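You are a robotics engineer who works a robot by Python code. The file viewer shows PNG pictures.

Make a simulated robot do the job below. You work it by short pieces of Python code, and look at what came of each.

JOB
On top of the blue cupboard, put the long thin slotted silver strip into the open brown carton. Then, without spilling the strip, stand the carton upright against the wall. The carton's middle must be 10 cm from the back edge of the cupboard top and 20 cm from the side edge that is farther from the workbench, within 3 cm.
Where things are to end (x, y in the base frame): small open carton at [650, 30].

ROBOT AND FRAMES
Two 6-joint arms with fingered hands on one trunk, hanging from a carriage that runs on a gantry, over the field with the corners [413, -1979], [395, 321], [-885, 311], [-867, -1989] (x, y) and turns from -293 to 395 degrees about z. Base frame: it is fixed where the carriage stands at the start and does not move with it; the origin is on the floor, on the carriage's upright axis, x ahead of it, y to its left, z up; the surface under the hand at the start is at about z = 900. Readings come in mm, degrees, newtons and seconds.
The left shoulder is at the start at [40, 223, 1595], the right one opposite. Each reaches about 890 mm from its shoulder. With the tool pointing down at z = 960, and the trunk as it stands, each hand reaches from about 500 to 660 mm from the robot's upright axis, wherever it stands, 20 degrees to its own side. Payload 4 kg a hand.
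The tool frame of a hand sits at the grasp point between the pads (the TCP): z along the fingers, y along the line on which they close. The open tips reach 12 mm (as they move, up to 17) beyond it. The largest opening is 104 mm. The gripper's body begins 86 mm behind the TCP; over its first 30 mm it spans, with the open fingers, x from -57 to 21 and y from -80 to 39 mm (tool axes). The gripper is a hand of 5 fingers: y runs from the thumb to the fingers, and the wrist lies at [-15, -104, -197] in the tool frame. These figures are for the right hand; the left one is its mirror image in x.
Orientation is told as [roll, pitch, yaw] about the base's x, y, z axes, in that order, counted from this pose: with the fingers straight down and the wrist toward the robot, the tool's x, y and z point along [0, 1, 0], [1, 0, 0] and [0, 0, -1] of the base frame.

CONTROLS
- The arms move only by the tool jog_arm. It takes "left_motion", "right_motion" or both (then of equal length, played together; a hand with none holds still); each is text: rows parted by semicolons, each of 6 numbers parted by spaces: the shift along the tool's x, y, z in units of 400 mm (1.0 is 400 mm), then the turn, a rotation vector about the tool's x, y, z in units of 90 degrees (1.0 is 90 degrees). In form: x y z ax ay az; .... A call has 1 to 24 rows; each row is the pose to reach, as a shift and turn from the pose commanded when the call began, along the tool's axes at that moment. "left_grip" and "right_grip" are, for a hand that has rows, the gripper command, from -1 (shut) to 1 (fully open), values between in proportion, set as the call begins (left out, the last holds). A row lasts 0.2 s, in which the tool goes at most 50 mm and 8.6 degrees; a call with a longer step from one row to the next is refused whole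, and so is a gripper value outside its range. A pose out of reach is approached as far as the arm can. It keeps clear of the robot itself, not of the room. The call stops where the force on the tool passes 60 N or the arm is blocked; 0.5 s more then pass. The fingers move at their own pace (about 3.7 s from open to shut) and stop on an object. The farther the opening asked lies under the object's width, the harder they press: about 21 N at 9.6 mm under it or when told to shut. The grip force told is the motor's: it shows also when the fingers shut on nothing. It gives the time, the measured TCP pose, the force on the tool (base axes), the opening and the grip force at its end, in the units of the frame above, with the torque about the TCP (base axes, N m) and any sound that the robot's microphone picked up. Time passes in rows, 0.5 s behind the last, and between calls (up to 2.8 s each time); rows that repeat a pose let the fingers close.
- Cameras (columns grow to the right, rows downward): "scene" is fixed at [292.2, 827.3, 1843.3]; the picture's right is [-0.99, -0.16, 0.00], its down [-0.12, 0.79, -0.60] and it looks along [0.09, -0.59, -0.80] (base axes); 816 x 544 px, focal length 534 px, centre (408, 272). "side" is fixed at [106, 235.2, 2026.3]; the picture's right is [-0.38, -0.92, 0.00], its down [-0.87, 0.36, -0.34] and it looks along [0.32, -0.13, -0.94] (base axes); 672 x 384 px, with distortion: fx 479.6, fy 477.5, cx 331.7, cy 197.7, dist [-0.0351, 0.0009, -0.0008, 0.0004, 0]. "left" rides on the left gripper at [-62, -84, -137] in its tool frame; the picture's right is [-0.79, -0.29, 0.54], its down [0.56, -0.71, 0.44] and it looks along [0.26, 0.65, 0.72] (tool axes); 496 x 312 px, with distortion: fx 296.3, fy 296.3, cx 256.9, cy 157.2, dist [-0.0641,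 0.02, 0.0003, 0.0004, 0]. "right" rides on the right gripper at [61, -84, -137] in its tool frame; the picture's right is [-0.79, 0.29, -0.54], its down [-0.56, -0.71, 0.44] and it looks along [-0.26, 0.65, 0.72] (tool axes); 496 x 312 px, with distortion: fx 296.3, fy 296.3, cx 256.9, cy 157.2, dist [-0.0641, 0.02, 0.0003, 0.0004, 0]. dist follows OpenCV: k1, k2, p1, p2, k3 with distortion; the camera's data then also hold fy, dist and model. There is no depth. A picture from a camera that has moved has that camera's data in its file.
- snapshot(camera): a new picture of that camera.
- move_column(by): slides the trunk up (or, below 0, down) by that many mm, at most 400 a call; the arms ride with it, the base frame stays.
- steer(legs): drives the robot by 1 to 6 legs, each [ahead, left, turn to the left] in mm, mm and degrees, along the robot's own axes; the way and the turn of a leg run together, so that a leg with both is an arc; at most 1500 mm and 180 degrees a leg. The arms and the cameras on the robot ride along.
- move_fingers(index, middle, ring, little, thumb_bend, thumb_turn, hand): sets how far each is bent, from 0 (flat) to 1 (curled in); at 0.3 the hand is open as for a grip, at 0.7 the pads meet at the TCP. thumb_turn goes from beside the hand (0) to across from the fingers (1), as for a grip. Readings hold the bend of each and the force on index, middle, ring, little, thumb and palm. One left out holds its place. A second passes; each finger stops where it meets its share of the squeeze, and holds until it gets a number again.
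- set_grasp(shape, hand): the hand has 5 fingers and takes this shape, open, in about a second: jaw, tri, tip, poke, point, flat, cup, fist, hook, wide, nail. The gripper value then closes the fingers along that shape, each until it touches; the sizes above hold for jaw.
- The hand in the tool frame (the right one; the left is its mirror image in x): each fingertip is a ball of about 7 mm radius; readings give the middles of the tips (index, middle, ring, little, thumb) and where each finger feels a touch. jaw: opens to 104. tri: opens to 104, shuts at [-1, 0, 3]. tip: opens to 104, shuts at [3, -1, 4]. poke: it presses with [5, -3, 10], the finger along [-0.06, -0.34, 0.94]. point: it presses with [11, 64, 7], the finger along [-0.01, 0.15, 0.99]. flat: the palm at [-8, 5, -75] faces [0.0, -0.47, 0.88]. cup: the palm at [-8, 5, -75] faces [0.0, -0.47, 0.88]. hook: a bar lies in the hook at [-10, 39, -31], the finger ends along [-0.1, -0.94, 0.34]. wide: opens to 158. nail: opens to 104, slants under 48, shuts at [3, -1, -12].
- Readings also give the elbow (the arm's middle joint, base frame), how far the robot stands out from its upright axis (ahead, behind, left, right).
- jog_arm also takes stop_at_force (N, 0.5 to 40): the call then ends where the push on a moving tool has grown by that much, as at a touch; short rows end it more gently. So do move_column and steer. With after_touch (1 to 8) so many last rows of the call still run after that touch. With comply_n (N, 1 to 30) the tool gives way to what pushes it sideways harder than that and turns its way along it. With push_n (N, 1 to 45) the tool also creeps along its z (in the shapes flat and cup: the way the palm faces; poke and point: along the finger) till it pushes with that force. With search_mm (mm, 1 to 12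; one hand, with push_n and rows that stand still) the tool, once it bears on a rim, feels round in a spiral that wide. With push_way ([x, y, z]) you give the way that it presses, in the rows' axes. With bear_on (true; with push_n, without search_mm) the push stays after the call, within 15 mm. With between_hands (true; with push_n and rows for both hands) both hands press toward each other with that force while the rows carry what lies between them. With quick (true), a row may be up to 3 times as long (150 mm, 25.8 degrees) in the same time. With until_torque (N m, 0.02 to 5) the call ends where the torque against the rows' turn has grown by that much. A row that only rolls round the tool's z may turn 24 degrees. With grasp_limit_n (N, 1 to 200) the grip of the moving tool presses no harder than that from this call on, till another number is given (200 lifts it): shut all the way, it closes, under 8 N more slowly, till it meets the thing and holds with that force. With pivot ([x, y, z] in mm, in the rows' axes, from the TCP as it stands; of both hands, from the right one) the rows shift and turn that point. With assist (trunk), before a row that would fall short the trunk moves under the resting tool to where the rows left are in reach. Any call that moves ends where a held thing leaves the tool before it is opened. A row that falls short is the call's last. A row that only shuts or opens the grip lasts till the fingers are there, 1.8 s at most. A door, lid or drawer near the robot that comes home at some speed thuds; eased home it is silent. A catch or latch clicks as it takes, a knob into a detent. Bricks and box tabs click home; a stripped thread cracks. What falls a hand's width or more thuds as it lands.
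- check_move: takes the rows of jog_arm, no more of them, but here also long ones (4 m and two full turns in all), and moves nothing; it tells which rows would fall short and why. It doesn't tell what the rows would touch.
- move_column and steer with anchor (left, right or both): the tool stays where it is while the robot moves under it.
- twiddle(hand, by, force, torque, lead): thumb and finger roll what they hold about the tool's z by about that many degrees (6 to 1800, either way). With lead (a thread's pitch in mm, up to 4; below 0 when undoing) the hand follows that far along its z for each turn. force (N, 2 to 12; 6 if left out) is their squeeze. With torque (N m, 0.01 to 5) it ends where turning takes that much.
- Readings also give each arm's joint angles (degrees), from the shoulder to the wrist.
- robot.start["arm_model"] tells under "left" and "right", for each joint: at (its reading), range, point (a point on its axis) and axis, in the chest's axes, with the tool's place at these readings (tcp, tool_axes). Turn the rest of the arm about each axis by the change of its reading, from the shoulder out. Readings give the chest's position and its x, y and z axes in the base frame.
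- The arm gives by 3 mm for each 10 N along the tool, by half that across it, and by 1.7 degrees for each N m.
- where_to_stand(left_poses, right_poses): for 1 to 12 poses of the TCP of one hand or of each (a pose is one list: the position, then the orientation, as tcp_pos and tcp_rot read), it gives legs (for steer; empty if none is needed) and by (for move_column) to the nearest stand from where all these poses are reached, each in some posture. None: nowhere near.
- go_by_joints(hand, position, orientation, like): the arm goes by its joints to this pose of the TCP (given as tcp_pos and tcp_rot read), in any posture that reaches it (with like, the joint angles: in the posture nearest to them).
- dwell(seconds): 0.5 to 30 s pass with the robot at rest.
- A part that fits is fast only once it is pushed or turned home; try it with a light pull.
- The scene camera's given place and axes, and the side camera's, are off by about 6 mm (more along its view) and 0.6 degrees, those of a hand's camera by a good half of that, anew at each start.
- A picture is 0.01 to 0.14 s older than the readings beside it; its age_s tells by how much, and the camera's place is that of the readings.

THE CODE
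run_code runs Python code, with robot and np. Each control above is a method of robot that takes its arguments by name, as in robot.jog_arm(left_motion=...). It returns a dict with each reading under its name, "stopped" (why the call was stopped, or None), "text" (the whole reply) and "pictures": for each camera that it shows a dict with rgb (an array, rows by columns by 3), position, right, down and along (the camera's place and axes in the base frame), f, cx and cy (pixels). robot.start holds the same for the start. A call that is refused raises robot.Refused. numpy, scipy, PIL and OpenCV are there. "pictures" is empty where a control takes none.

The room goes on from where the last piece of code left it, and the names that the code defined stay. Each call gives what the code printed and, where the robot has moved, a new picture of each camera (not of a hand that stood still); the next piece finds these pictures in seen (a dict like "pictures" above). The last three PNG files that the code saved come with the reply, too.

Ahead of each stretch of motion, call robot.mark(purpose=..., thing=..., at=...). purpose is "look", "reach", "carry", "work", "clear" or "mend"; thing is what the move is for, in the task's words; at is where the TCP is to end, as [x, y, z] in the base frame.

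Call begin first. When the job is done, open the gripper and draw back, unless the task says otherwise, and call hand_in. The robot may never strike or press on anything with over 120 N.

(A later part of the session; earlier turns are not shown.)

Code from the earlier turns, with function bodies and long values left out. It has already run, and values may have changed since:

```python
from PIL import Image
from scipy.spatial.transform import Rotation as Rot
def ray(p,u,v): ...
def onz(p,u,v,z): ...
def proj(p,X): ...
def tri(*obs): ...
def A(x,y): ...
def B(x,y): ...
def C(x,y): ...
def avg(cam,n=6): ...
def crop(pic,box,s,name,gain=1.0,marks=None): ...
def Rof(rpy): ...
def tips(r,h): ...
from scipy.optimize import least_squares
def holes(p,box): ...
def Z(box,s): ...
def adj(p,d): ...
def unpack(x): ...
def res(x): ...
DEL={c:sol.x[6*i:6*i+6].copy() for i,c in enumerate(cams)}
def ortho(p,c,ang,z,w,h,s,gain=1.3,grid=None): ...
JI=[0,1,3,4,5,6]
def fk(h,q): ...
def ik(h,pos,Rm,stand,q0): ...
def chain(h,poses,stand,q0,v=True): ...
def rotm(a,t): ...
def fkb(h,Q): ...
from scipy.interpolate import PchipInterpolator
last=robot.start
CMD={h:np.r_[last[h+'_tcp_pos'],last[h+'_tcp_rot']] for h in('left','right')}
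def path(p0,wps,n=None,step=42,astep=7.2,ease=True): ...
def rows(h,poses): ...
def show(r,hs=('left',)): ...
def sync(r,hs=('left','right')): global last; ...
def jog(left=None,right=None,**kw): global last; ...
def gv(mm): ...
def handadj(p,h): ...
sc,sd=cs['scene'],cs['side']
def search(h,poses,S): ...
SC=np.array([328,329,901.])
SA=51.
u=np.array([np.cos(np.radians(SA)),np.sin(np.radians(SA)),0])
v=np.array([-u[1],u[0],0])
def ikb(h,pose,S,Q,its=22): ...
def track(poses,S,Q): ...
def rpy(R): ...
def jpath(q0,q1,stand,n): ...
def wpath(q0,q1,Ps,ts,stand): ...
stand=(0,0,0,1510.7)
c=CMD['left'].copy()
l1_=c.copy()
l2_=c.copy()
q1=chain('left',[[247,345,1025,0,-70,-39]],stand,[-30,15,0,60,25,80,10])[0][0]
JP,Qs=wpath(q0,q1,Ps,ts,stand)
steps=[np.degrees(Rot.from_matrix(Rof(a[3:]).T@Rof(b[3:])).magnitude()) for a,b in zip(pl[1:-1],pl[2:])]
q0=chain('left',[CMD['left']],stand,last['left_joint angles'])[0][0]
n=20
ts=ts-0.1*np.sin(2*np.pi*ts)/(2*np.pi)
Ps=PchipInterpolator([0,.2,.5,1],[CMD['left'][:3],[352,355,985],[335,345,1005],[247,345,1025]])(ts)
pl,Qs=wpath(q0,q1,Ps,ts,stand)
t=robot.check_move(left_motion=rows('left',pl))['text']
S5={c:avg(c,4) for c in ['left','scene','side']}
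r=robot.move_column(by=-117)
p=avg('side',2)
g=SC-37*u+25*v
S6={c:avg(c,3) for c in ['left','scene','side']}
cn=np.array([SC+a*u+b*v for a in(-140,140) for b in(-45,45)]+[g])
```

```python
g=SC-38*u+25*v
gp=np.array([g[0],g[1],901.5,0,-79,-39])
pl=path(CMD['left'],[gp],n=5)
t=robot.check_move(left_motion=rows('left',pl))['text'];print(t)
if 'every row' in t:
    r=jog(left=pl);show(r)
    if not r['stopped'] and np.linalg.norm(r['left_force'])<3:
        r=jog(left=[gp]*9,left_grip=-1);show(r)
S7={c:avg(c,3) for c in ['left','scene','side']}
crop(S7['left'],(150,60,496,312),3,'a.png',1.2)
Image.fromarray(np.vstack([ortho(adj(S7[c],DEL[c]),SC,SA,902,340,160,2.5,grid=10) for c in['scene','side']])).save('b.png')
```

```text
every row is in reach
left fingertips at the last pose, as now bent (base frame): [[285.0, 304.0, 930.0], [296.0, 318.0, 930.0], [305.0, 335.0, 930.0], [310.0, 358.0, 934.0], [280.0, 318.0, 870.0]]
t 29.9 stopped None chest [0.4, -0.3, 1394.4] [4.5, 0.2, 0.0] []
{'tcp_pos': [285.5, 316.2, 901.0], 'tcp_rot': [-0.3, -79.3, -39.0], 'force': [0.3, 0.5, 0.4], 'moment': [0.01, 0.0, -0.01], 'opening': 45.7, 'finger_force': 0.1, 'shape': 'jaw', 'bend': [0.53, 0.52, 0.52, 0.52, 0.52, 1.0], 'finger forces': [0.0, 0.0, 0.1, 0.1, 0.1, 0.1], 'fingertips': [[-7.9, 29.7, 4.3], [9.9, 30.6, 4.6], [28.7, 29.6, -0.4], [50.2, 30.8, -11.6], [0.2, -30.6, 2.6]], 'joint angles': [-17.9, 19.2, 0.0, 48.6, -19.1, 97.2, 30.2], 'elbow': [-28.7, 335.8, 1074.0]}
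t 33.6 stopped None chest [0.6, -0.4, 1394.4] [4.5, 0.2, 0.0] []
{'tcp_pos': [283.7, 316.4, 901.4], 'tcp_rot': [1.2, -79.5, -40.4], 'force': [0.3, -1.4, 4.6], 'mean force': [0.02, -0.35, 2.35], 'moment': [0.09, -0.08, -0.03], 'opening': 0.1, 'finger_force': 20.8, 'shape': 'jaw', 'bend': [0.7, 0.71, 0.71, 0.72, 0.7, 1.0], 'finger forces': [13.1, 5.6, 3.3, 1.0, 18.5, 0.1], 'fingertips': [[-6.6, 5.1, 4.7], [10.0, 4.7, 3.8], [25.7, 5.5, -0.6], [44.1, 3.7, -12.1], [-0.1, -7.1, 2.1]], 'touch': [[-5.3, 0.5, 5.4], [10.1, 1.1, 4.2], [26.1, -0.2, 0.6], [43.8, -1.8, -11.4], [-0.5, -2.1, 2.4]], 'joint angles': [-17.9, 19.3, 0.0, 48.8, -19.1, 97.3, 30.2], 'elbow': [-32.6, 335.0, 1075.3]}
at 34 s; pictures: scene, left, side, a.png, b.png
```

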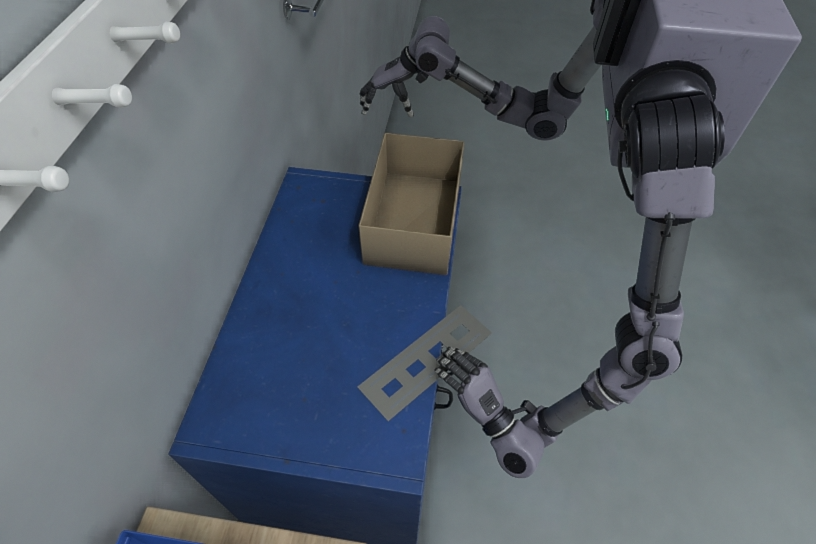

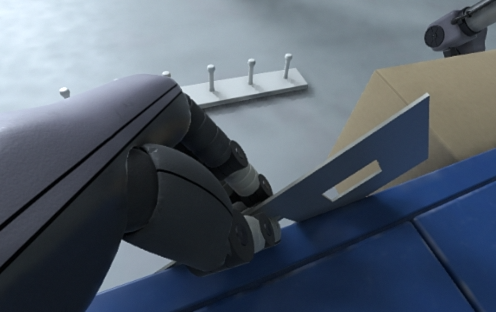

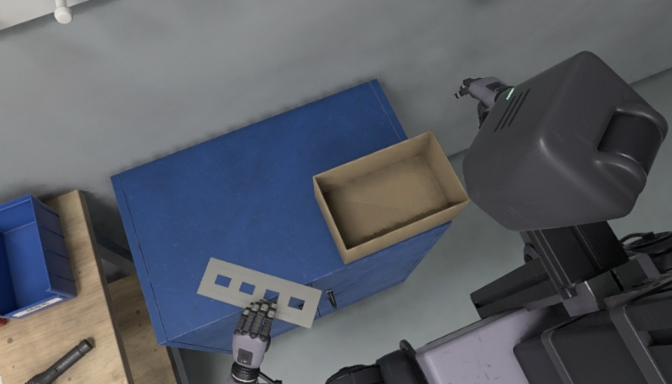

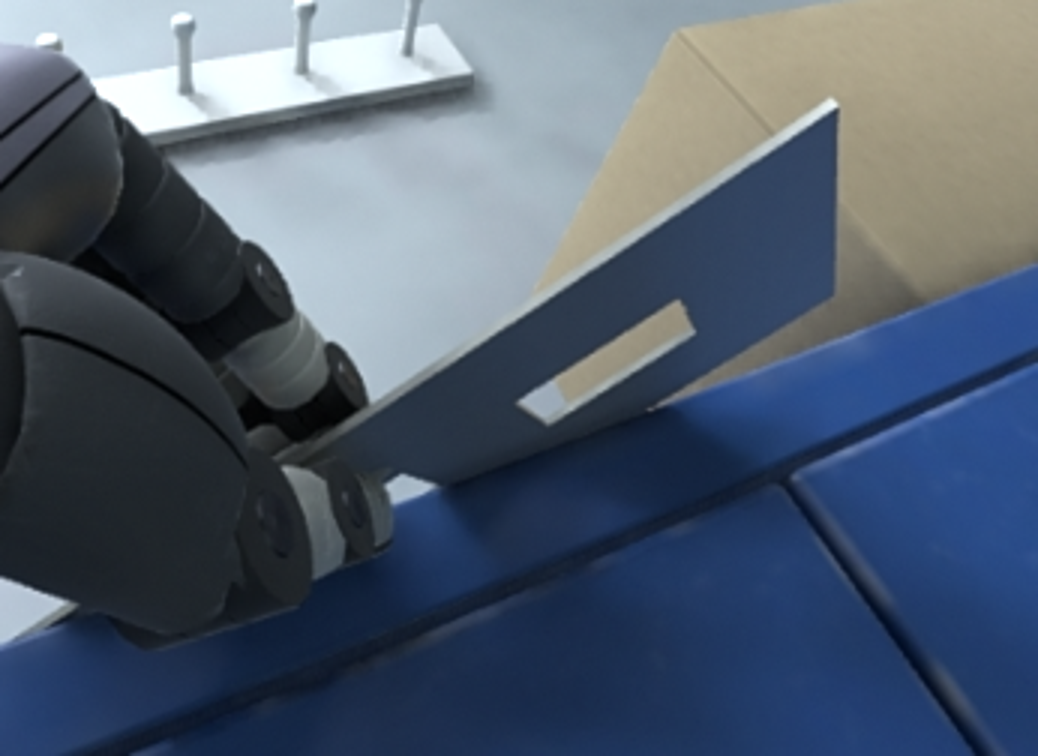

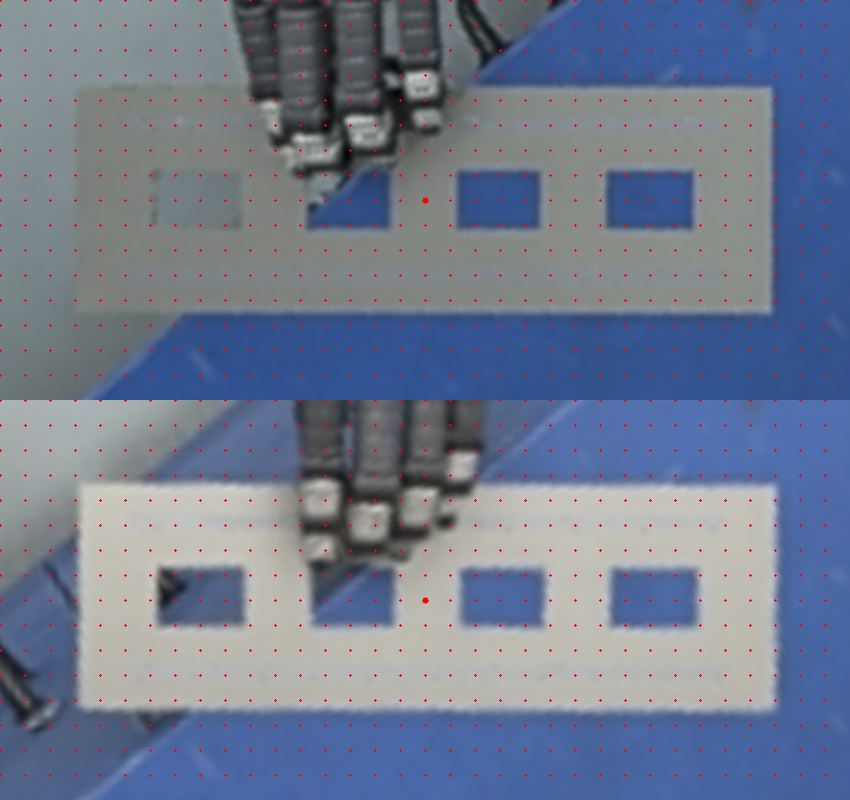

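```python
robot.mark(purpose='carry',thing='long thin slotted silver strip',at=[400,-62,975])
c=CMD['left'].copy()
r=jog(left=[c+[0,0,dz,0,0,0] for dz in (6,14,24,36,48)]);show(r)
S7={c:avg(c,3) for c in ['left','scene','side']}
crop(S7['left'],(150,60,496,312),3,'a.png',1.2)
crop(S7['scene'],(340,280,520,430),5,'b.png',1.4)
crop(S7['side'],(180,240,340,350),6,'c.png',1.2)
```

```text
t 35.1 stopped None chest [0.6, -0.5, 1394.4] [4.5, 0.2, 0.0] []
{'tcp_pos': [281.5, 315.4, 948.5], 'tcp_rot': [-0.6, -79.2, -38.6], 'force': [0.3, 0.2, -1.1], 'moment': [0.0, 0.06, 0.03], 'opening': 0.1, 'finger_force': 20.8, 'shape': 'jaw', 'bend': [0.69, 0.71, 0.71, 0.72, 0.7, 1.0], 'finger forces': [13.4, 3.7, 1.2, 0.1, 19.4, 0.0], 'fingertips': [[-6.6, 5.1, 4.7], [9.6, 3.9, 3.8], [24.8, 3.1, -0.1], [44.2, 3.2, -13.2], [0.0, -5.0, 1.7]], 'touch': [[-5.8, 0.6, 4.4], [8.6, -1.0, 3.3], [25.7, -3.1, -0.6], None, [-0.1, -3.1, 3.2]], 'joint angles': [-27.3, 22.7, 0.0, 67.9, -14.4, 86.7, 32.3], 'elbow': [-78.1, 356.0, 1099.0]}
at 35 s; pictures: scene, left, side, a.png, b.png, c.png
```

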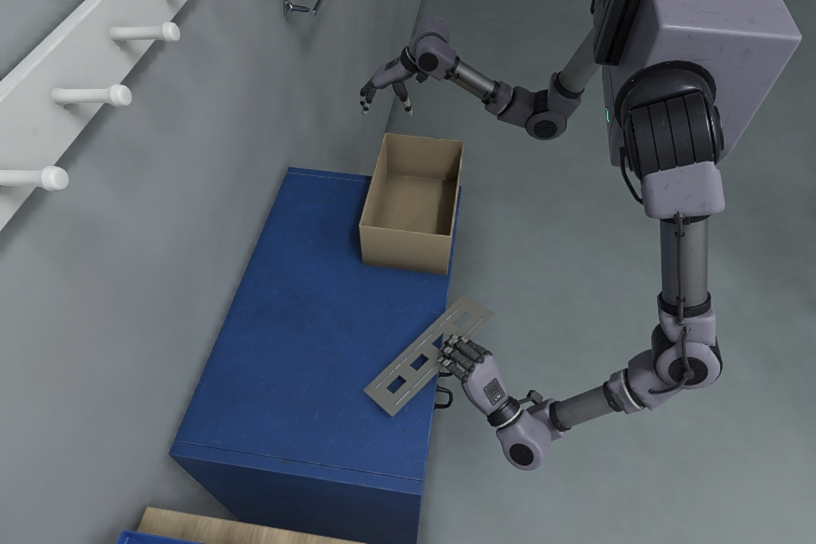

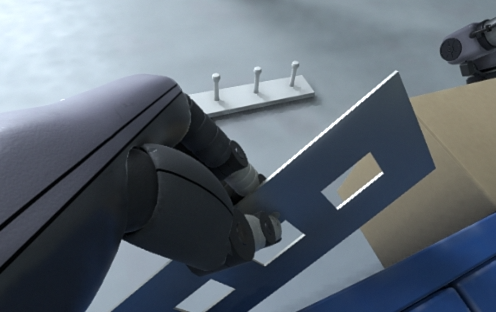

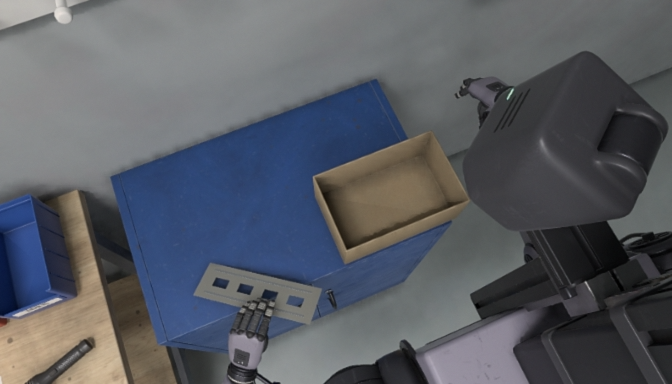

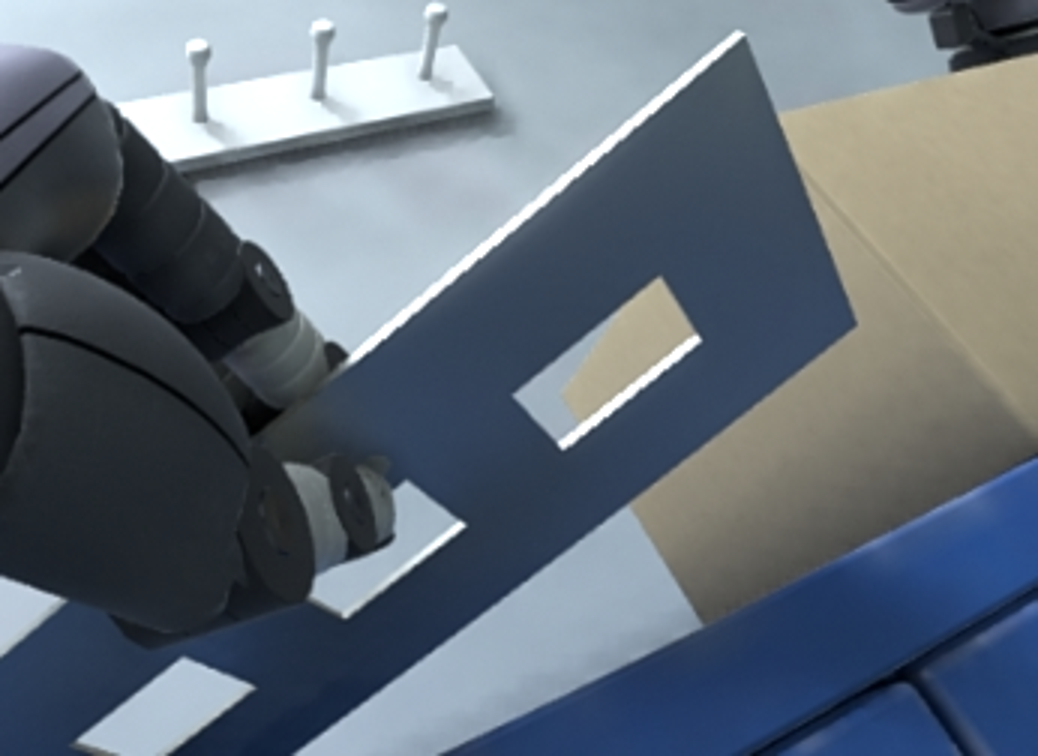

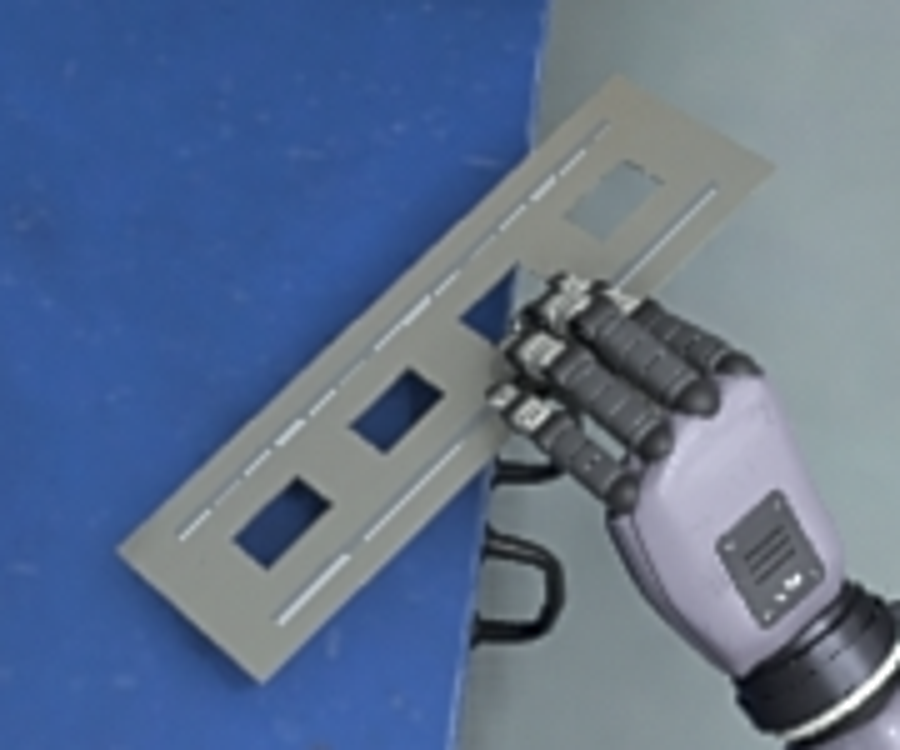

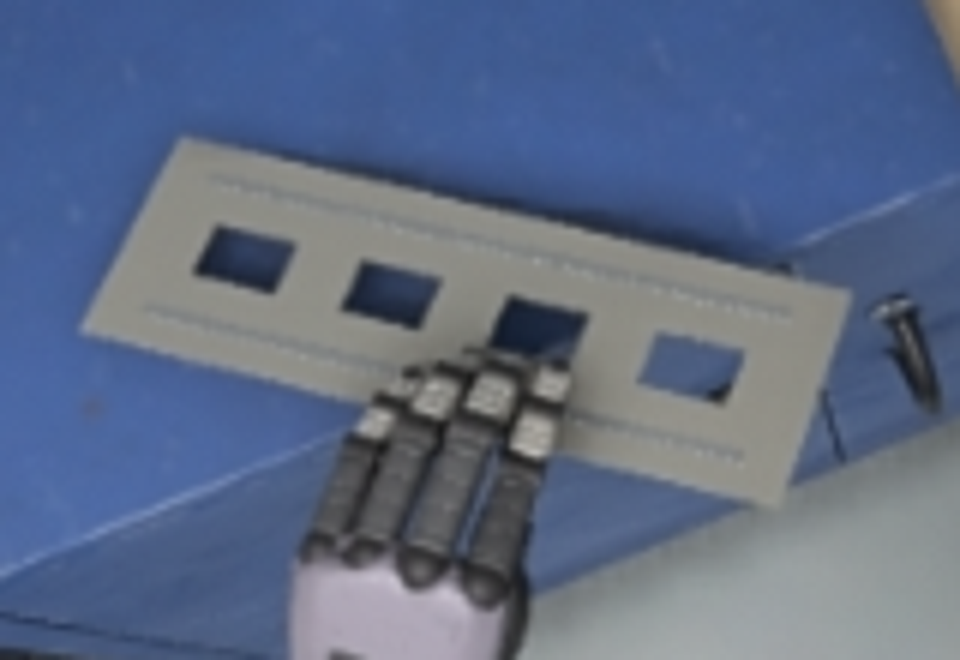

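```python
zl=Z((150,60),3);zs=Z((340,280),5);zd=Z((180,240),6)
# strip frame: a along length (+ = little finger side), b toward hand, c up ; bottom face c=-1, top +1
obsL=[((-140,45,-1),zl(745,37)),((-140,-45,-1),zl(857,325)),((-107,12,-1),zl(662,276)),((-107,-12,-1),zl(703,343)),((-73,-12,-1),zl(563,451)),((-73,12,-1),zl(513,395)),((-47,12,-1),zl(408,480)),((-47,-12,-1),zl(467,526)),((-13,-12,-1),zl(346,618)),((13,12,-1),zl(184,657)),((13,-12,-1),zl(256,687)),((47,12,-1),zl(76,743))]
obsS=[((140,-45,1),zs(117,550)),((140,45,1),zs(262,684)),((-140,45,1),zs(776,166)),((-140,-45,1),zs(617,73))]
obsD=[((140,-45,1),zd(184,136)),((140,45,1),zd(80,329)),((-140,45,1),zd(779,509)),((-140,-45,1),zd(851,291))]
def fitpose(sets,x0):
    def f(x):
        R=Rot.from_rotvec(x[3:]).as_matrix()
        return np.concatenate([(proj(p,np.array([o[0] for o in ob],float)@R.T+x[:3])-np.array([o[1] for o in ob])).ravel() for p,ob in sets])
    s=least_squares(f,x0);return s.x[:3],Rot.from_rotvec(s.x[3:]).as_matrix(),np.sqrt(np.mean(s.fun**2))
CN=np.array([[-140,45,0],[-140,-45,0],[140,-45,0],[140,45,0.]])
x0=np.r_[SC+[0,0,30],0,0,np.radians(51)]
tp=np.array(last['left_tcp_pos']);Rt=Rof(last['left_tcp_rot'])
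for sets in ([(sc,obsS),(sd,obsD)],[(S7['left'],obsL)],[(handadj(S7['left'],'left'),obsL)]):
    ps,Rs,er=fitpose(sets,x0);print(er,ps,(CN@Rs.T+ps).round(0).tolist())
    Ps_t=Rt.T@(ps-tp);Rs_t=Rt.T@Rs;print(Ps_t,Rs_t.round(3).tolist())
```

```text
0.5275406140364397 [322.3 330.8 937.1] [[207.0, 247.0, 972.0], [272.0, 193.0, 942.0], [438.0, 415.0, 902.0], [372.0, 469.0, 932.0]]
[37.7 -7.  23.7] [[0.989, 0.006, 0.146], [-0.145, 0.148, 0.978], [-0.016, -0.989, 0.147]]
0.929563164226508 [320.7 330.3 933. ] [[206.0, 245.0, 967.0], [271.0, 192.0, 937.0], [436.0, 415.0, 899.0], [370.0, 469.0, 929.0]]
[ 36.3 -11.2  23.5] [[0.99, -0.002, 0.144], [-0.142, 0.15, 0.978], [-0.023, -0.989, 0.148]]
0.929563164226506 [323. 331. 933.] [[208.0, 246.0, 967.0], [274.0, 192.0, 937.0], [438.0, 416.0, 899.0], [372.0, 470.0, 929.0]]
[ 38.4 -11.   24.9] [[0.99, -0.003, 0.143], [-0.141, 0.151, 0.978], [-0.024, -0.989, 0.149]]
at 35 s; pictures: none, as the robot has not moved
```

```python
G=np.array([[x,y,hd,z] for x in range(-250,1,50) for y in range(-500,1,50) for hd in range(-50,11,10) for z in (1510,1550,1590)],float)
Mc=search('left',[[395,-64,1125,0,8,-8],[395,-64,968,0,15,-8],[313,-47,1060,0,0,0],[313,-47,1000,0,0,0],[565,10,1000,0,0,0]],G)
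for xx in (-250,-200,-150,-100,-50,0):
    ix=np.where(G[:,0]==xx)[0]
    for i in ix[np.argsort(-Mc[ix].min(1))[:5]]:print(G[i],Mc[i])
```

```text
[-250. -100.  -50. 1590.] [36.5 50.4 35.5 43.2 34.6]
[-250.  -50.  -50. 1590.] [37.2 45.  38.3 37.2 31.3]
[-250.  -50.  -50. 1550.] [31.9 47.7 30.9 39.3 48.3]
[-250. -150.  -40. 1550.] [35.5 47.5 30.5 42.  38.1]
[-250. -150.  -50. 1590.] [34.3 55.8 30.1 36.  34.6]
[-200. -150.  -40. 1590.] [32.1 43.4 32.1 36.7 47.7]
[-200. -200.  -30. 1590.] [37.1 38.7 34.7 34.  31.7]
[-200. -200.  -40. 1590.] [30.4 49.6 31.2 36.5 47.2]
[-200. -250.  -30. 1590.] [36.1 44.7 34.  43.1 28.4]
[-200. -100.  -50. 1590.] [28.1 48.1 30.3 38.  56.4]
[-150. -300.  -20. 1590.] [33.8 39.7 31.8 39.8 36.9]
[-150. -350.  -20. 1590.] [34.5 46.  33.5 40.2 27.9]
[-150. -250.  -30. 1590.] [27.3 44.  28.7 36.2 51.8]
[-150. -200.  -30. 1590.] [28.6 37.2 29.1 27.  46.9]
[-150. -350.  -20. 1550.] [28.8 48.9 26.3 36.9 46.8]
[-100. -350.  -10. 1590.] [32.6 35.4 30.4 38.4 39.8]
[-100. -400.  -10. 1590.] [34.1 42.1 32.7 42.1 29.2]
[-100. -450.  -10. 1550.] [31.5 51.  28.  36.2 36. ]
[-100. -450.    0. 1510.] [26.8 40.  26.2 35.8 27.4]
[-100. -350.  -20. 1590.] [26.  46.5 26.2 31.9 51.8]
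[ -50. -400.    0. 1590.] [32.7 29.3 30.  38.6 36.8]
[ -50. -450.    0. 1550.] [29.7 40.7 26.3 36.8 42.4]
[ -50. -500.    0. 1510.] [29.1 44.7 26.  34.2 45. ]
[ -50. -500.    0. 1550.] [33.8 46.9 31.1 41.1 25.8]
[ -50. -400.  -10. 1590.] [25.6 43.3 27.9 33.4 47.5]
[   0. -500.   10. 1550.] [30.9 37.6 28.7 39.  35.2]
[   0. -500.    0. 1590.] [30.9 47.2 27.9 35.5 39.7]
[   0. -450.    0. 1590.] [26.8 40.9 28.7 36.1 43.4]
[   0. -450.   10. 1590.] [32.2 24.7 31.2 39.8 30. ]
[   0. -450.   10. 1550.] [25.8 26.3 24.3 34.8 31.4]
at 35 s; pictures: none, as the robot has not moved
```

```python
Ps_t=np.array([37.7,-9.5,24.]);CNt=CN@Rs_t.T+Ps_t
stand=(0.5,-0.5,0,1394.4)
sync(last,('left',))
q0=chain('left',[CMD['left']],stand,last['left_joint angles'])[0][0]
q1=chain('left',[[445,386,1000,0,6,-8]],stand,[0,30,0,100,20,-70,10])[0][0]
n=22;ts=np.arange(1,n+1)/n;ts=ts-0.3*np.sin(2*np.pi*ts)/(2*np.pi)
Ps=PchipInterpolator([0,.15,.5,1],[CMD['left'][:3],[310,324,978],[390,352,1000],[445,386,1000]])(ts)
pl,Qs=wpath(q0,q1,Ps,ts,stand)
steps=[np.degrees(Rot.from_matrix(Rof(a[3:]).T@Rof(b[3:])).magnitude()) for a,b in zip(np.vstack([CMD['left'],pl[:-1]]),pl)]
HP=np.array([[0,-80,-86],[0,-80,-116],[-62,-100,-137],[15,-150,-197],[0,-50,-40]])
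for p,q,s_ in zip(pl,Qs,steps):
    X=HP@Rof(p[3:]).T+p[:3]
    print(p,q[JI],round(s_,1),'strip low',(CNt@Rof(p[3:]).T+p[:3])[:,2].min().round(),'hand clr',np.maximum(X[:,2]-900,304-X[:,0]).min().round())
print(robot.check_move(left_motion=rows('left',pl))['text'])
```

```text
left [281.5 315.4 948.5  -0.6 -79.2 -38.6] q [-27.3  22.7   0.   67.5 -14.4  87.1  32.2] err 0.0 marg 28 elb [ -78.2  355.1 1098.4] wr [125.5 461.7 882.8]
left [445, 386, 1000, 0, 6, -8] q [ -2.5  36.    0.  119.   33.8 -80.    9.2] err 0.0 marg 25 elb [  58.4  424.9 1115.1] wr [ 364.7  412.5 1207.1]
[287.3 317.1 956.1   0.2 -77.2 -37.6] [-29.8  23.7  72.7 -12.9  81.8  31.5] 2.6 strip low 907.0 hand clr 56.0
[293.4 318.9 963.6   0.4 -75.1 -36.2] [-32.1  25.   77.7 -11.3  76.2  30.7] 2.7 strip low 912.0 hand clr 52.0
[300.1 320.9 970.8   0.2 -72.6 -34.4] [-34.5  26.3  82.7  -9.6  70.4  29.9] 3.0 strip low 917.0 hand clr 48.0
[307.6 323.2 976.7  -0.2 -69.7 -32.3] [-36.6  27.9  87.5  -7.7  64.   29. ] 3.4 strip low 920.0 hand clr 44.0
[316.4 326.  981.   -0.6 -66.4 -30. ] [-38.5  29.5  92.2  -5.7  57.   28.1] 3.9 strip low 921.0 hand clr 51.0
[327.1 329.4 985.4  -0.4 -62.5 -28.6] [-40.2  31.7  97.   -3.5  49.4  27. ] 4.2 strip low 923.0 hand clr 60.0
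[339.5 333.4 989.7   0.7 -58.  -28.3] [-41.4  34.6 101.7  -1.1  41.2  25.9] 4.7 strip low 926.0 hand clr 67.0
[353.  337.8 993.6   2.6 -52.7 -29.2] [-42.3  38.5 106.2   1.4  32.4  24.7] 5.4 strip low 930.0 hand clr 78.0
[366.7 342.6 996.9   4.9 -46.7 -30.7] [-42.6  43.  110.5   4.1  23.   23.4] 6.2 strip low 936.0 hand clr 88.0
[379.5 347.4 999.2   7.  -40.4 -31.9] [-42.4  47.4 114.4   6.9  13.4  22.1] 6.5 strip low 938.0 hand clr 97.0
[ 390.   352.  1000.     8.3  -34.5  -31.4] [-41.4  50.3 117.8   9.7   3.5  20.7] 6.1 strip low 931.0 hand clr 104.0
[ 398.8  356.3 1000.     8.4  -29.7  -28.7] [-39.4  50.8 120.7  12.6  -6.3  19.4] 5.5 strip low 927.0 hand clr 110.0
[ 407.2  360.5 1000.     7.8  -25.8  -25. ] [-36.3  49.6 122.9  15.3 -16.   18. ] 5.3 strip low 925.0 hand clr 114.0
[ 414.8  364.4 1000.     6.9  -22.2  -21.2] [-32.6  47.7 124.5  18.  -25.3  16.8] 5.1 strip low 924.0 hand clr 118.0
[ 421.5  368.1 1000.     6.   -18.6  -17.9] [-28.6  45.8 125.3  20.6 -34.1  15.6] 4.7 strip low 923.0 hand clr 122.0
[ 427.3  371.5 1000.     5.1  -15.   -15.3] [-24.5  43.9 125.6  23.  -42.4  14.4] 4.4 strip low 923.0 hand clr 126.0
[ 432.1  374.5 1000.     4.3  -11.4  -13.1] [-20.4  42.3 125.4  25.2 -50.   13.4] 4.1 strip low 923.0 hand clr 129.0
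[ 436.   377.3 1000.     3.5   -7.9  -11.5] [-16.6  40.8 124.7  27.2 -56.9  12.4] 3.9 strip low 923.0 hand clr 133.0
[ 439.1  379.7 1000.     2.7   -4.4  -10.2] [-12.9  39.5 123.8  29.  -63.3  11.5] 3.7 strip low 924.0 hand clr 136.0
[ 441.6  382.  1000.     1.9   -1.    -9.3] [ -9.3  38.3 122.5  30.7 -69.2  10.7] 3.6 strip low 925.0 hand clr 139.0
[ 443.5  384.  1000.     1.     2.4   -8.5] [ -5.9  37.1 120.9  32.3 -74.7  10. ] 3.6 strip low 926.0 hand clr 142.0
[ 445.  386. 1000.    0.    6.   -8.] [ -2.5  36.  119.   33.8 -80.    9.2] 3.7 strip low 928.0 hand clr 145.0
every row is in reach
left fingertips at the last pose, as now bent (base frame): [[449.0, 380.0, 995.0], [451.0, 396.0, 996.0], [452.0, 412.0, 1000.0], [456.0, 430.0, 1013.0], [440.0, 388.0, 999.0]]
at 35 s; pictures: scene, side
```

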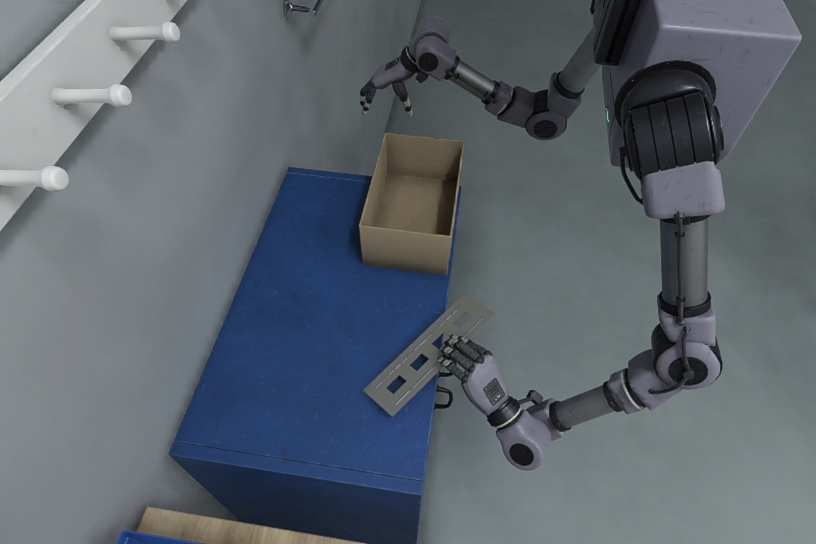

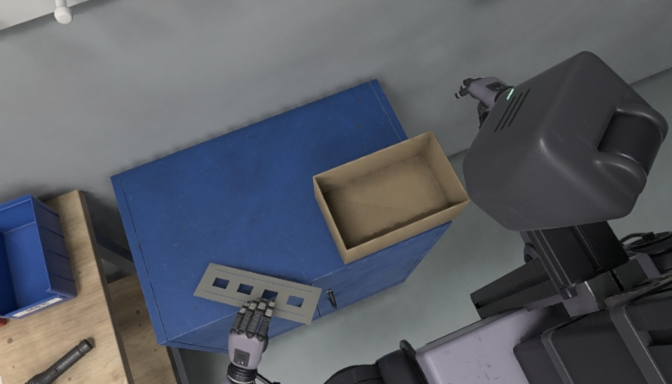

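```python
Ps=PchipInterpolator([0,.15,.5,1],[CMD['left'][:3],[310,324,988],[390,352,1005],[445,386,1005]])(ts)
q1=chain('left',[[445,386,1005,0,6,-8]],stand,[0,30,0,100,20,-70,10])[0][0]
pl,Qs=wpath(q0,q1,Ps,ts,stand)
t=robot.check_move(left_motion=rows('left',pl))['text'];print(t)
if 'every row' in t:
    r=jog(left=pl);show(r)
S8={c:avg(c,3) for c in ['left','scene','side']}
crop(S8['left'],(150,60,496,312),3,'a.png',1.2)
```

```text
left [445, 386, 1005, 0, 6, -8] q [ -2.4  36.6   0.  119.5  34.3 -80.5   9.8] err 0.0 marg 24 elb [  59.4  427.9 1117.3] wr [ 364.6  412.5 1212.1]
every row is in reach
left fingertips at the last pose, as now bent (base frame): [[449.0, 380.0, 1000.0], [451.0, 396.0, 1001.0], [452.0, 412.0, 1005.0], [456.0, 430.0, 1018.0], [440.0, 388.0, 1004.0]]
t 37.8 stopped None chest [0.4, -0.4, 1394.4] [4.5, 0.2, 0.0] []
{'tcp_pos': [382.9, 348.8, 1005.3], 'tcp_rot': [9.4, -37.0, -36.5], 'force': [-0.8, 0.2, -1.1], 'moment': [-0.01, 0.03, -0.01], 'opening': 0.1, 'finger_force': 20.8, 'shape': 'jaw', 'bend': [0.69, 0.71, 0.71, 0.72, 0.7, 1.0], 'finger forces': [14.3, 3.8, 1.6, 0.2, 20.6, 0.0], 'fingertips': [[-6.6, 5.1, 4.7], [9.6, 3.9, 3.8], [25.9, 2.8, 1.5], [44.2, 3.2, -13.2], [0.0, -5.0, 1.7]], 'touch': [[-5.6, 0.3, 3.9], [9.1, -0.3, 2.7], [24.8, -1.9, -0.2], [42.9, -3.0, -12.5], [0.4, -1.9, 2.6]], 'joint angles': [-43.5, 53.2, 0.0, 116.5, 10.0, 10.8, 20.1], 'elbow': [-80.5, 499.7, 1224.6]}
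at 38 s; pictures: scene, left, side, a.png
```

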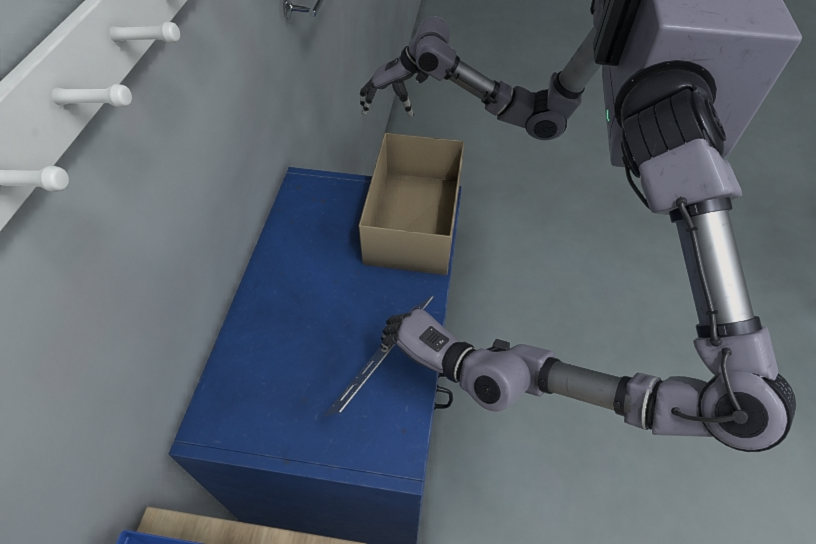

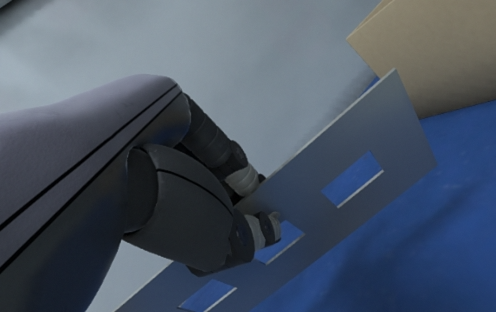

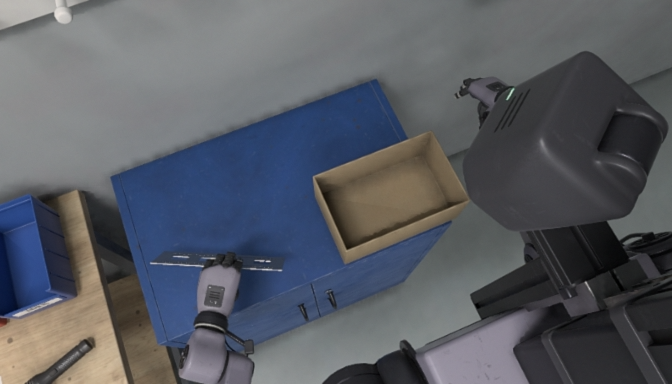

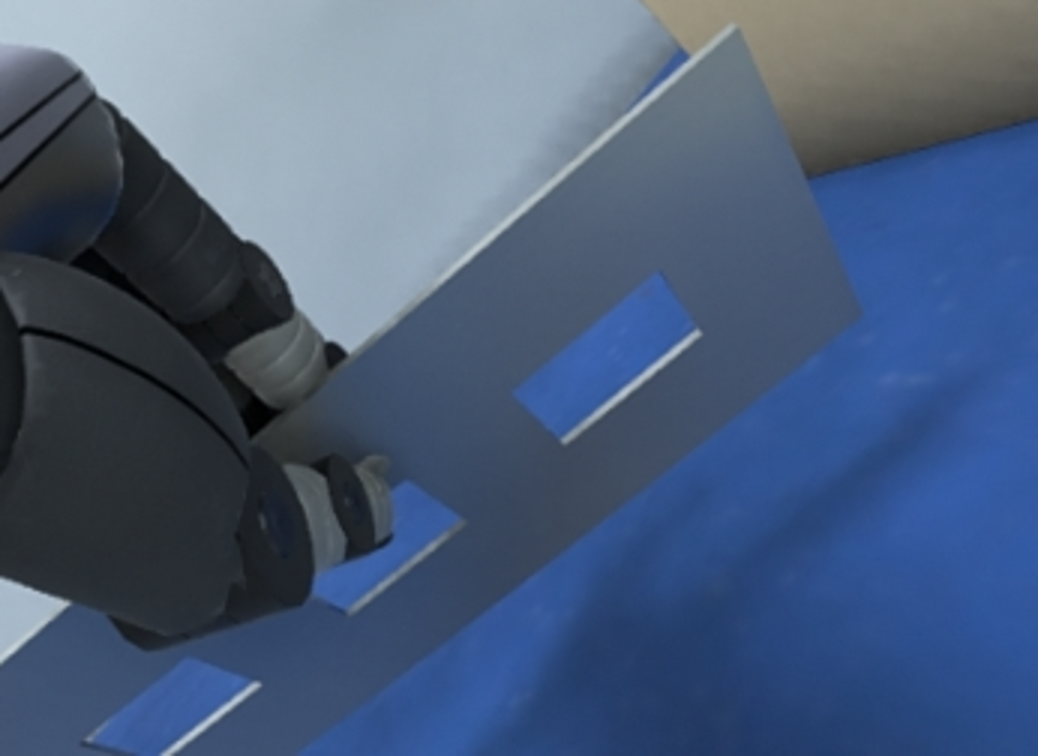

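```python
print(last['text']);print(np.c_[pl,Qs][8:14])
```

```text
time: 37.8
left_tcp_pos: [382.9, 348.8, 1005.3]
left_tcp_rot: [9.4, -37.0, -36.5]
left_force: [-0.8, 0.2, -1.1]
left_moment: [-0.01, 0.03, -0.01]
left_opening: 0.1
left_finger_force: 20.8
left_shape: jaw
left_bend: [0.69, 0.71, 0.71, 0.72, 0.7, 1.0]
left_finger forces: [14.3, 3.8, 1.6, 0.2, 20.6, 0.0]
left_fingertips: [[-6.6, 5.1, 4.7], [9.6, 3.9, 3.8], [25.9, 2.8, 1.5], [44.2, 3.2, -13.2], [0.0, -5.0, 1.7]]
left_touch: [[-5.6, 0.3, 3.9], [9.1, -0.3, 2.7], [24.8, -1.9, -0.2], [42.9, -3.0, -12.5], [0.4, -1.9, 2.6]]
left_joint angles: [-43.5, 53.2, 0.0, 116.5, 10.0, 10.8, 20.1]
left_elbow: [-80.5, 499.7, 1224.6]
left hand out of reach, approached as far as the arm can: row 11 (row 11: the arm can't take that pose from this posture; short by 10.0 mm and 5.0 degrees)
right_tcp_pos: [518.4, -299.6, 999.5]
right_tcp_rot: [0.2, 0.0, 0.0]
right_force: [0.9, 0.4, -0.2]
right_moment: [0.0, 0.04, 0.02]
right_opening: 103.9
right_finger_force: 0.2
right_shape: jaw
right_bend: [0.3, 0.3, 0.3, 0.3, 0.3, 0.98]
right_finger forces: [0.0, 0.0, 0.0, 0.1, 0.0, 0.0]
right_fingertips: [[10.8, 57.8, 3.9], [-8.7, 59.3, 3.9], [-31.5, 58.9, 0.1], [-55.3, 54.8, -17.2], [0.5, -58.5, 2.4]]
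right_joint angles: [10.5, 6.5, 0.0, 110.3, 5.9, -83.7, 2.2]
right_elbow: [130.5, -261.3, 1063.2]
left joints allow a turn about the tool's z of: [0.0, 0.0]
trunk travel left (down, up): [-566.0, 234.0]
robot x, y, heading: [4.5, 0.2, 0.0]
stands out: [596.0, 155.0, 578.0, 363.0]
chest position: [0.4, -0.4, 1394.4]
chest axes: [[1.0, 0.0, -0.0001], [0.0, 1.0, 0.0], [0.0001, 0.0, 1.0]]
[[ 366.7  342.6 1002.9    7.2  -44.8  -35.6  -43.7   47.2    0.   111.4    4.3   22.9   23.6]
 [ 379.5  347.4 1004.5    9.2  -38.1  -36.7  -43.5   52.1    0.   115.2    7.1   13.2   22.3]
 [ 390.   352.  1005.    10.3  -32.2  -35.6  -42.5   54.8    0.   118.6   10.     3.3   21. ]
 [ 398.8  356.3 1005.    10.   -28.   -32.   -40.2   54.5    0.   121.4   12.8   -6.6   19.7]
 [ 407.2  360.5 1005.     9.   -24.6  -27.2  -36.8   52.3    0.   123.6   15.6  -16.3   18.4]
 [ 414.8  364.4 1005.     7.7  -21.4  -22.7  -32.9   49.8    0.   125.2   18.4  -25.6   17.2]]
at 38 s; pictures: none, as the robot has not moved
```

```python
JP,W=jpath(last['left_joint angles'],q1,stand,8);print(JP)
r=robot.move_column(by=140);sync(r);show(r)
r=robot.go_by_joints(hand='left',position=[445,386,1135],orientation=[0,6,-8],like=[float(a) for a in q1]);sync(r);show(r)
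S8={c:avg(c,3) for c in ['left','scene','side']}
crop(S8['left'],(150,60,496,312),3,'a.png',1.2)
```

```text
[[ 407.9  370.2  999.4    9.6  -32.6  -29.7]
 [ 426.7  388.6  993.9    9.   -27.9  -23.3]
 [ 439.8  401.8  989.6    8.   -23.   -17.7]
 [ 448.1  409.1  986.8    6.6  -17.7  -13.1]
 [ 452.1  410.4  986.3    5.1  -12.1   -9.8]
 [ 452.7  406.2  988.7    3.5   -6.2   -7.8]
 [ 450.2  397.6  994.8    1.8   -0.1   -7.2]
 [ 445.   386.  1005.    -0.     6.    -8. ]]
t 39.9 stopped None chest [-0.2, 0.1, 1532.7] [4.5, 0.2, 0.0] []
{'tcp_pos': [382.5, 349.2, 1144.3], 'tcp_rot': [9.3, -37.2, -36.5], 'force': [0.3, 0.3, -1.1], 'moment': [-0.04, 0.01, -0.04], 'opening': 0.1, 'finger_force': 21.0, 'shape': 'jaw', 'bend': [0.69, 0.71, 0.71, 0.72, 0.7, 1.0], 'finger forces': [14.1, 3.8, 1.6, 0.2, 20.1, 0.1], 'fingertips': [[-6.6, 5.1, 4.7], [9.6, 3.9, 3.8], [25.9, 2.8, 1.5], [44.2, 3.2, -13.2], [0.0, -5.0, 1.7]], 'touch': [[-6.5, 0.1, 3.6], [8.7, -1.1, 2.5], [25.5, -2.2, 0.1], None, [-0.1, -1.9, 3.5]], 'joint angles': [-43.6, 53.4, 0.0, 116.8, 11.9, 10.6, 18.4], 'elbow': [-78.4, 503.2, 1364.7]}
t 42.4 stopped None chest [0.3, -0.2, 1534.1] [4.5, 0.2, 0.0] []
{'tcp_pos': [444.0, 384.6, 1134.6], 'tcp_rot': [0.1, 5.9, -8.0], 'force': [-1.0, -0.5, -0.5], 'moment': [-0.05, -0.02, -0.03], 'opening': 0.1, 'finger_force': 20.2, 'shape': 'jaw', 'bend': [0.7, 0.71, 0.71, 0.72, 0.69, 1.0], 'finger forces': [14.3, 3.3, 1.8, 0.6, 20.0, 0.1], 'fingertips': [[-5.8, 4.5, 3.6], [9.6, 3.9, 3.8], [25.9, 2.8, 1.5], [44.2, 3.2, -13.2], [-0.1, -7.2, 1.7]], 'touch': [[-5.8, 0.0, 4.3], [8.2, -0.9, 3.1], [26.3, -1.6, -0.5], [43.5, -2.2, -13.3], [1.3, -1.8, 2.7]], 'joint angles': [-2.8, 35.1, 0.0, 118.5, 33.0, -79.6, 8.6], 'elbow': [58.2, 422.8, 1249.7]}
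at 42 s; pictures: scene, right, left, side, a.png
```

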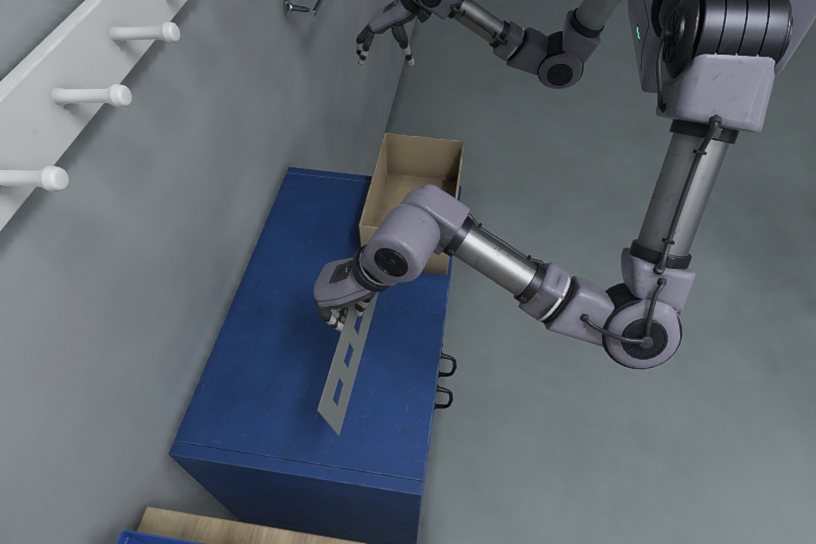

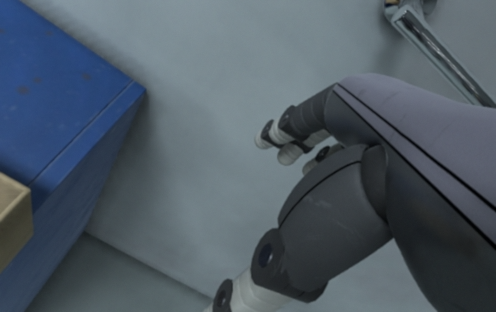

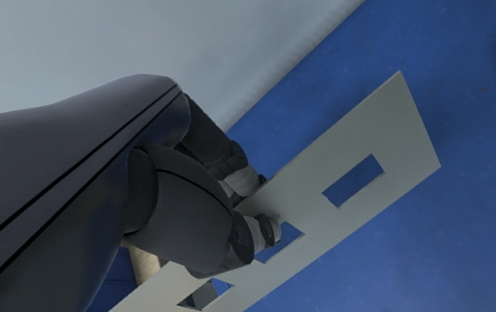

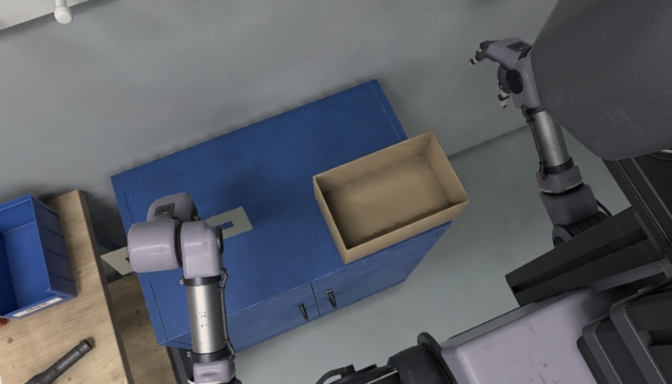

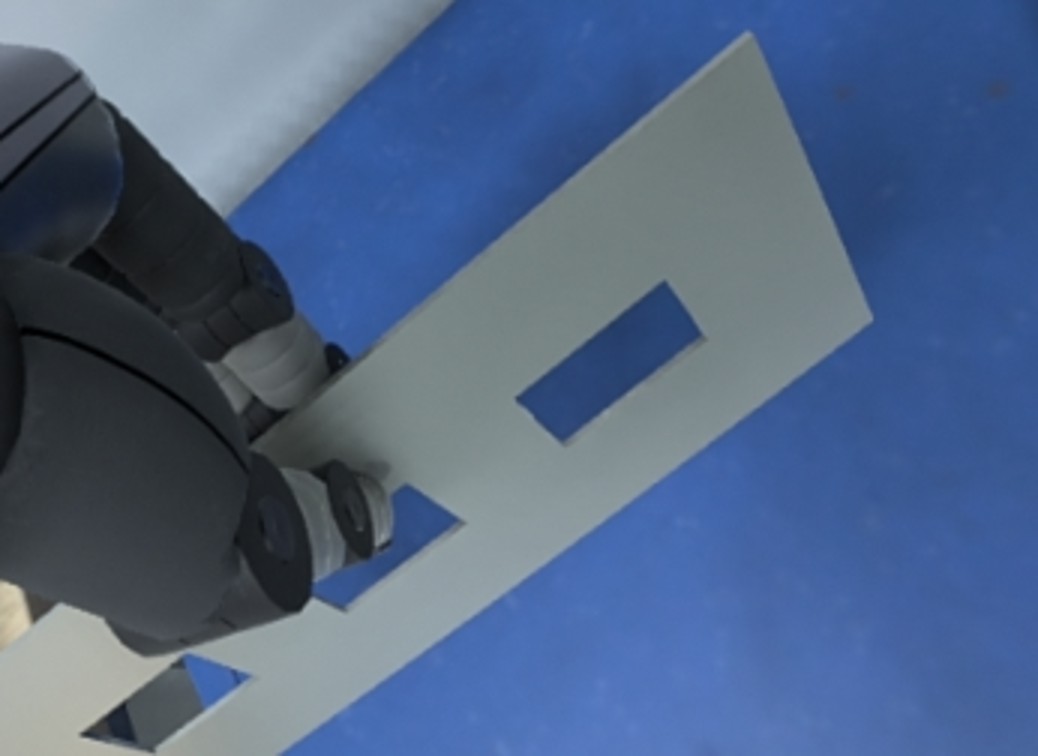

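```python
Image.fromarray(ortho(adj(S8['side'],DEL['side']),(406,-26),-89.55,1031,340,220,3,grid=10)).save('c.png')
r=robot.steer(legs=[[-45,-448,0]]);sync(r);show(r)
S9={c:avg(c,4) for c in ['left','scene','side']}
crop(S9['left'],(150,0,496,312),3,'a.png',1.2)
crop(S9['scene'],(340,80,490,280),5,'b.png',1.5)
```

```text
t 45.3 stopped None chest [-44.9, -444.8, 1533.2] [-44.3, -445.5, 0.1] []
{'tcp_pos': [400.4, -59.6, 1135.2], 'tcp_rot': [0.0, 5.7, -8.1], 'force': [0.1, 0.3, -1.6], 'moment': [0.0, 0.0, 0.02], 'opening': 0.1, 'finger_force': 21.0, 'shape': 'jaw', 'bend': [0.7, 0.71, 0.71, 0.72, 0.7, 1.0], 'finger forces': [13.9, 3.2, 1.5, 0.7, 18.9, 0.1], 'fingertips': [[-5.8, 4.5, 3.6], [9.6, 3.9, 3.8], [25.9, 2.8, 1.5], [44.2, 3.2, -13.2], [-0.1, -7.2, 1.7]], 'touch': [[-6.1, 0.3, 4.3], [10.2, 0.0, 3.6], [26.0, -2.0, -0.1], [43.2, -1.9, -12.8], [0.7, -2.4, 2.9]], 'joint angles': [-2.7, 35.3, 0.0, 118.4, 33.2, -79.5, 8.7], 'elbow': [14.0, -23.8, 1253.9]}
at 45 s; pictures: scene, right, left, side, c.png, a.png, b.png
```

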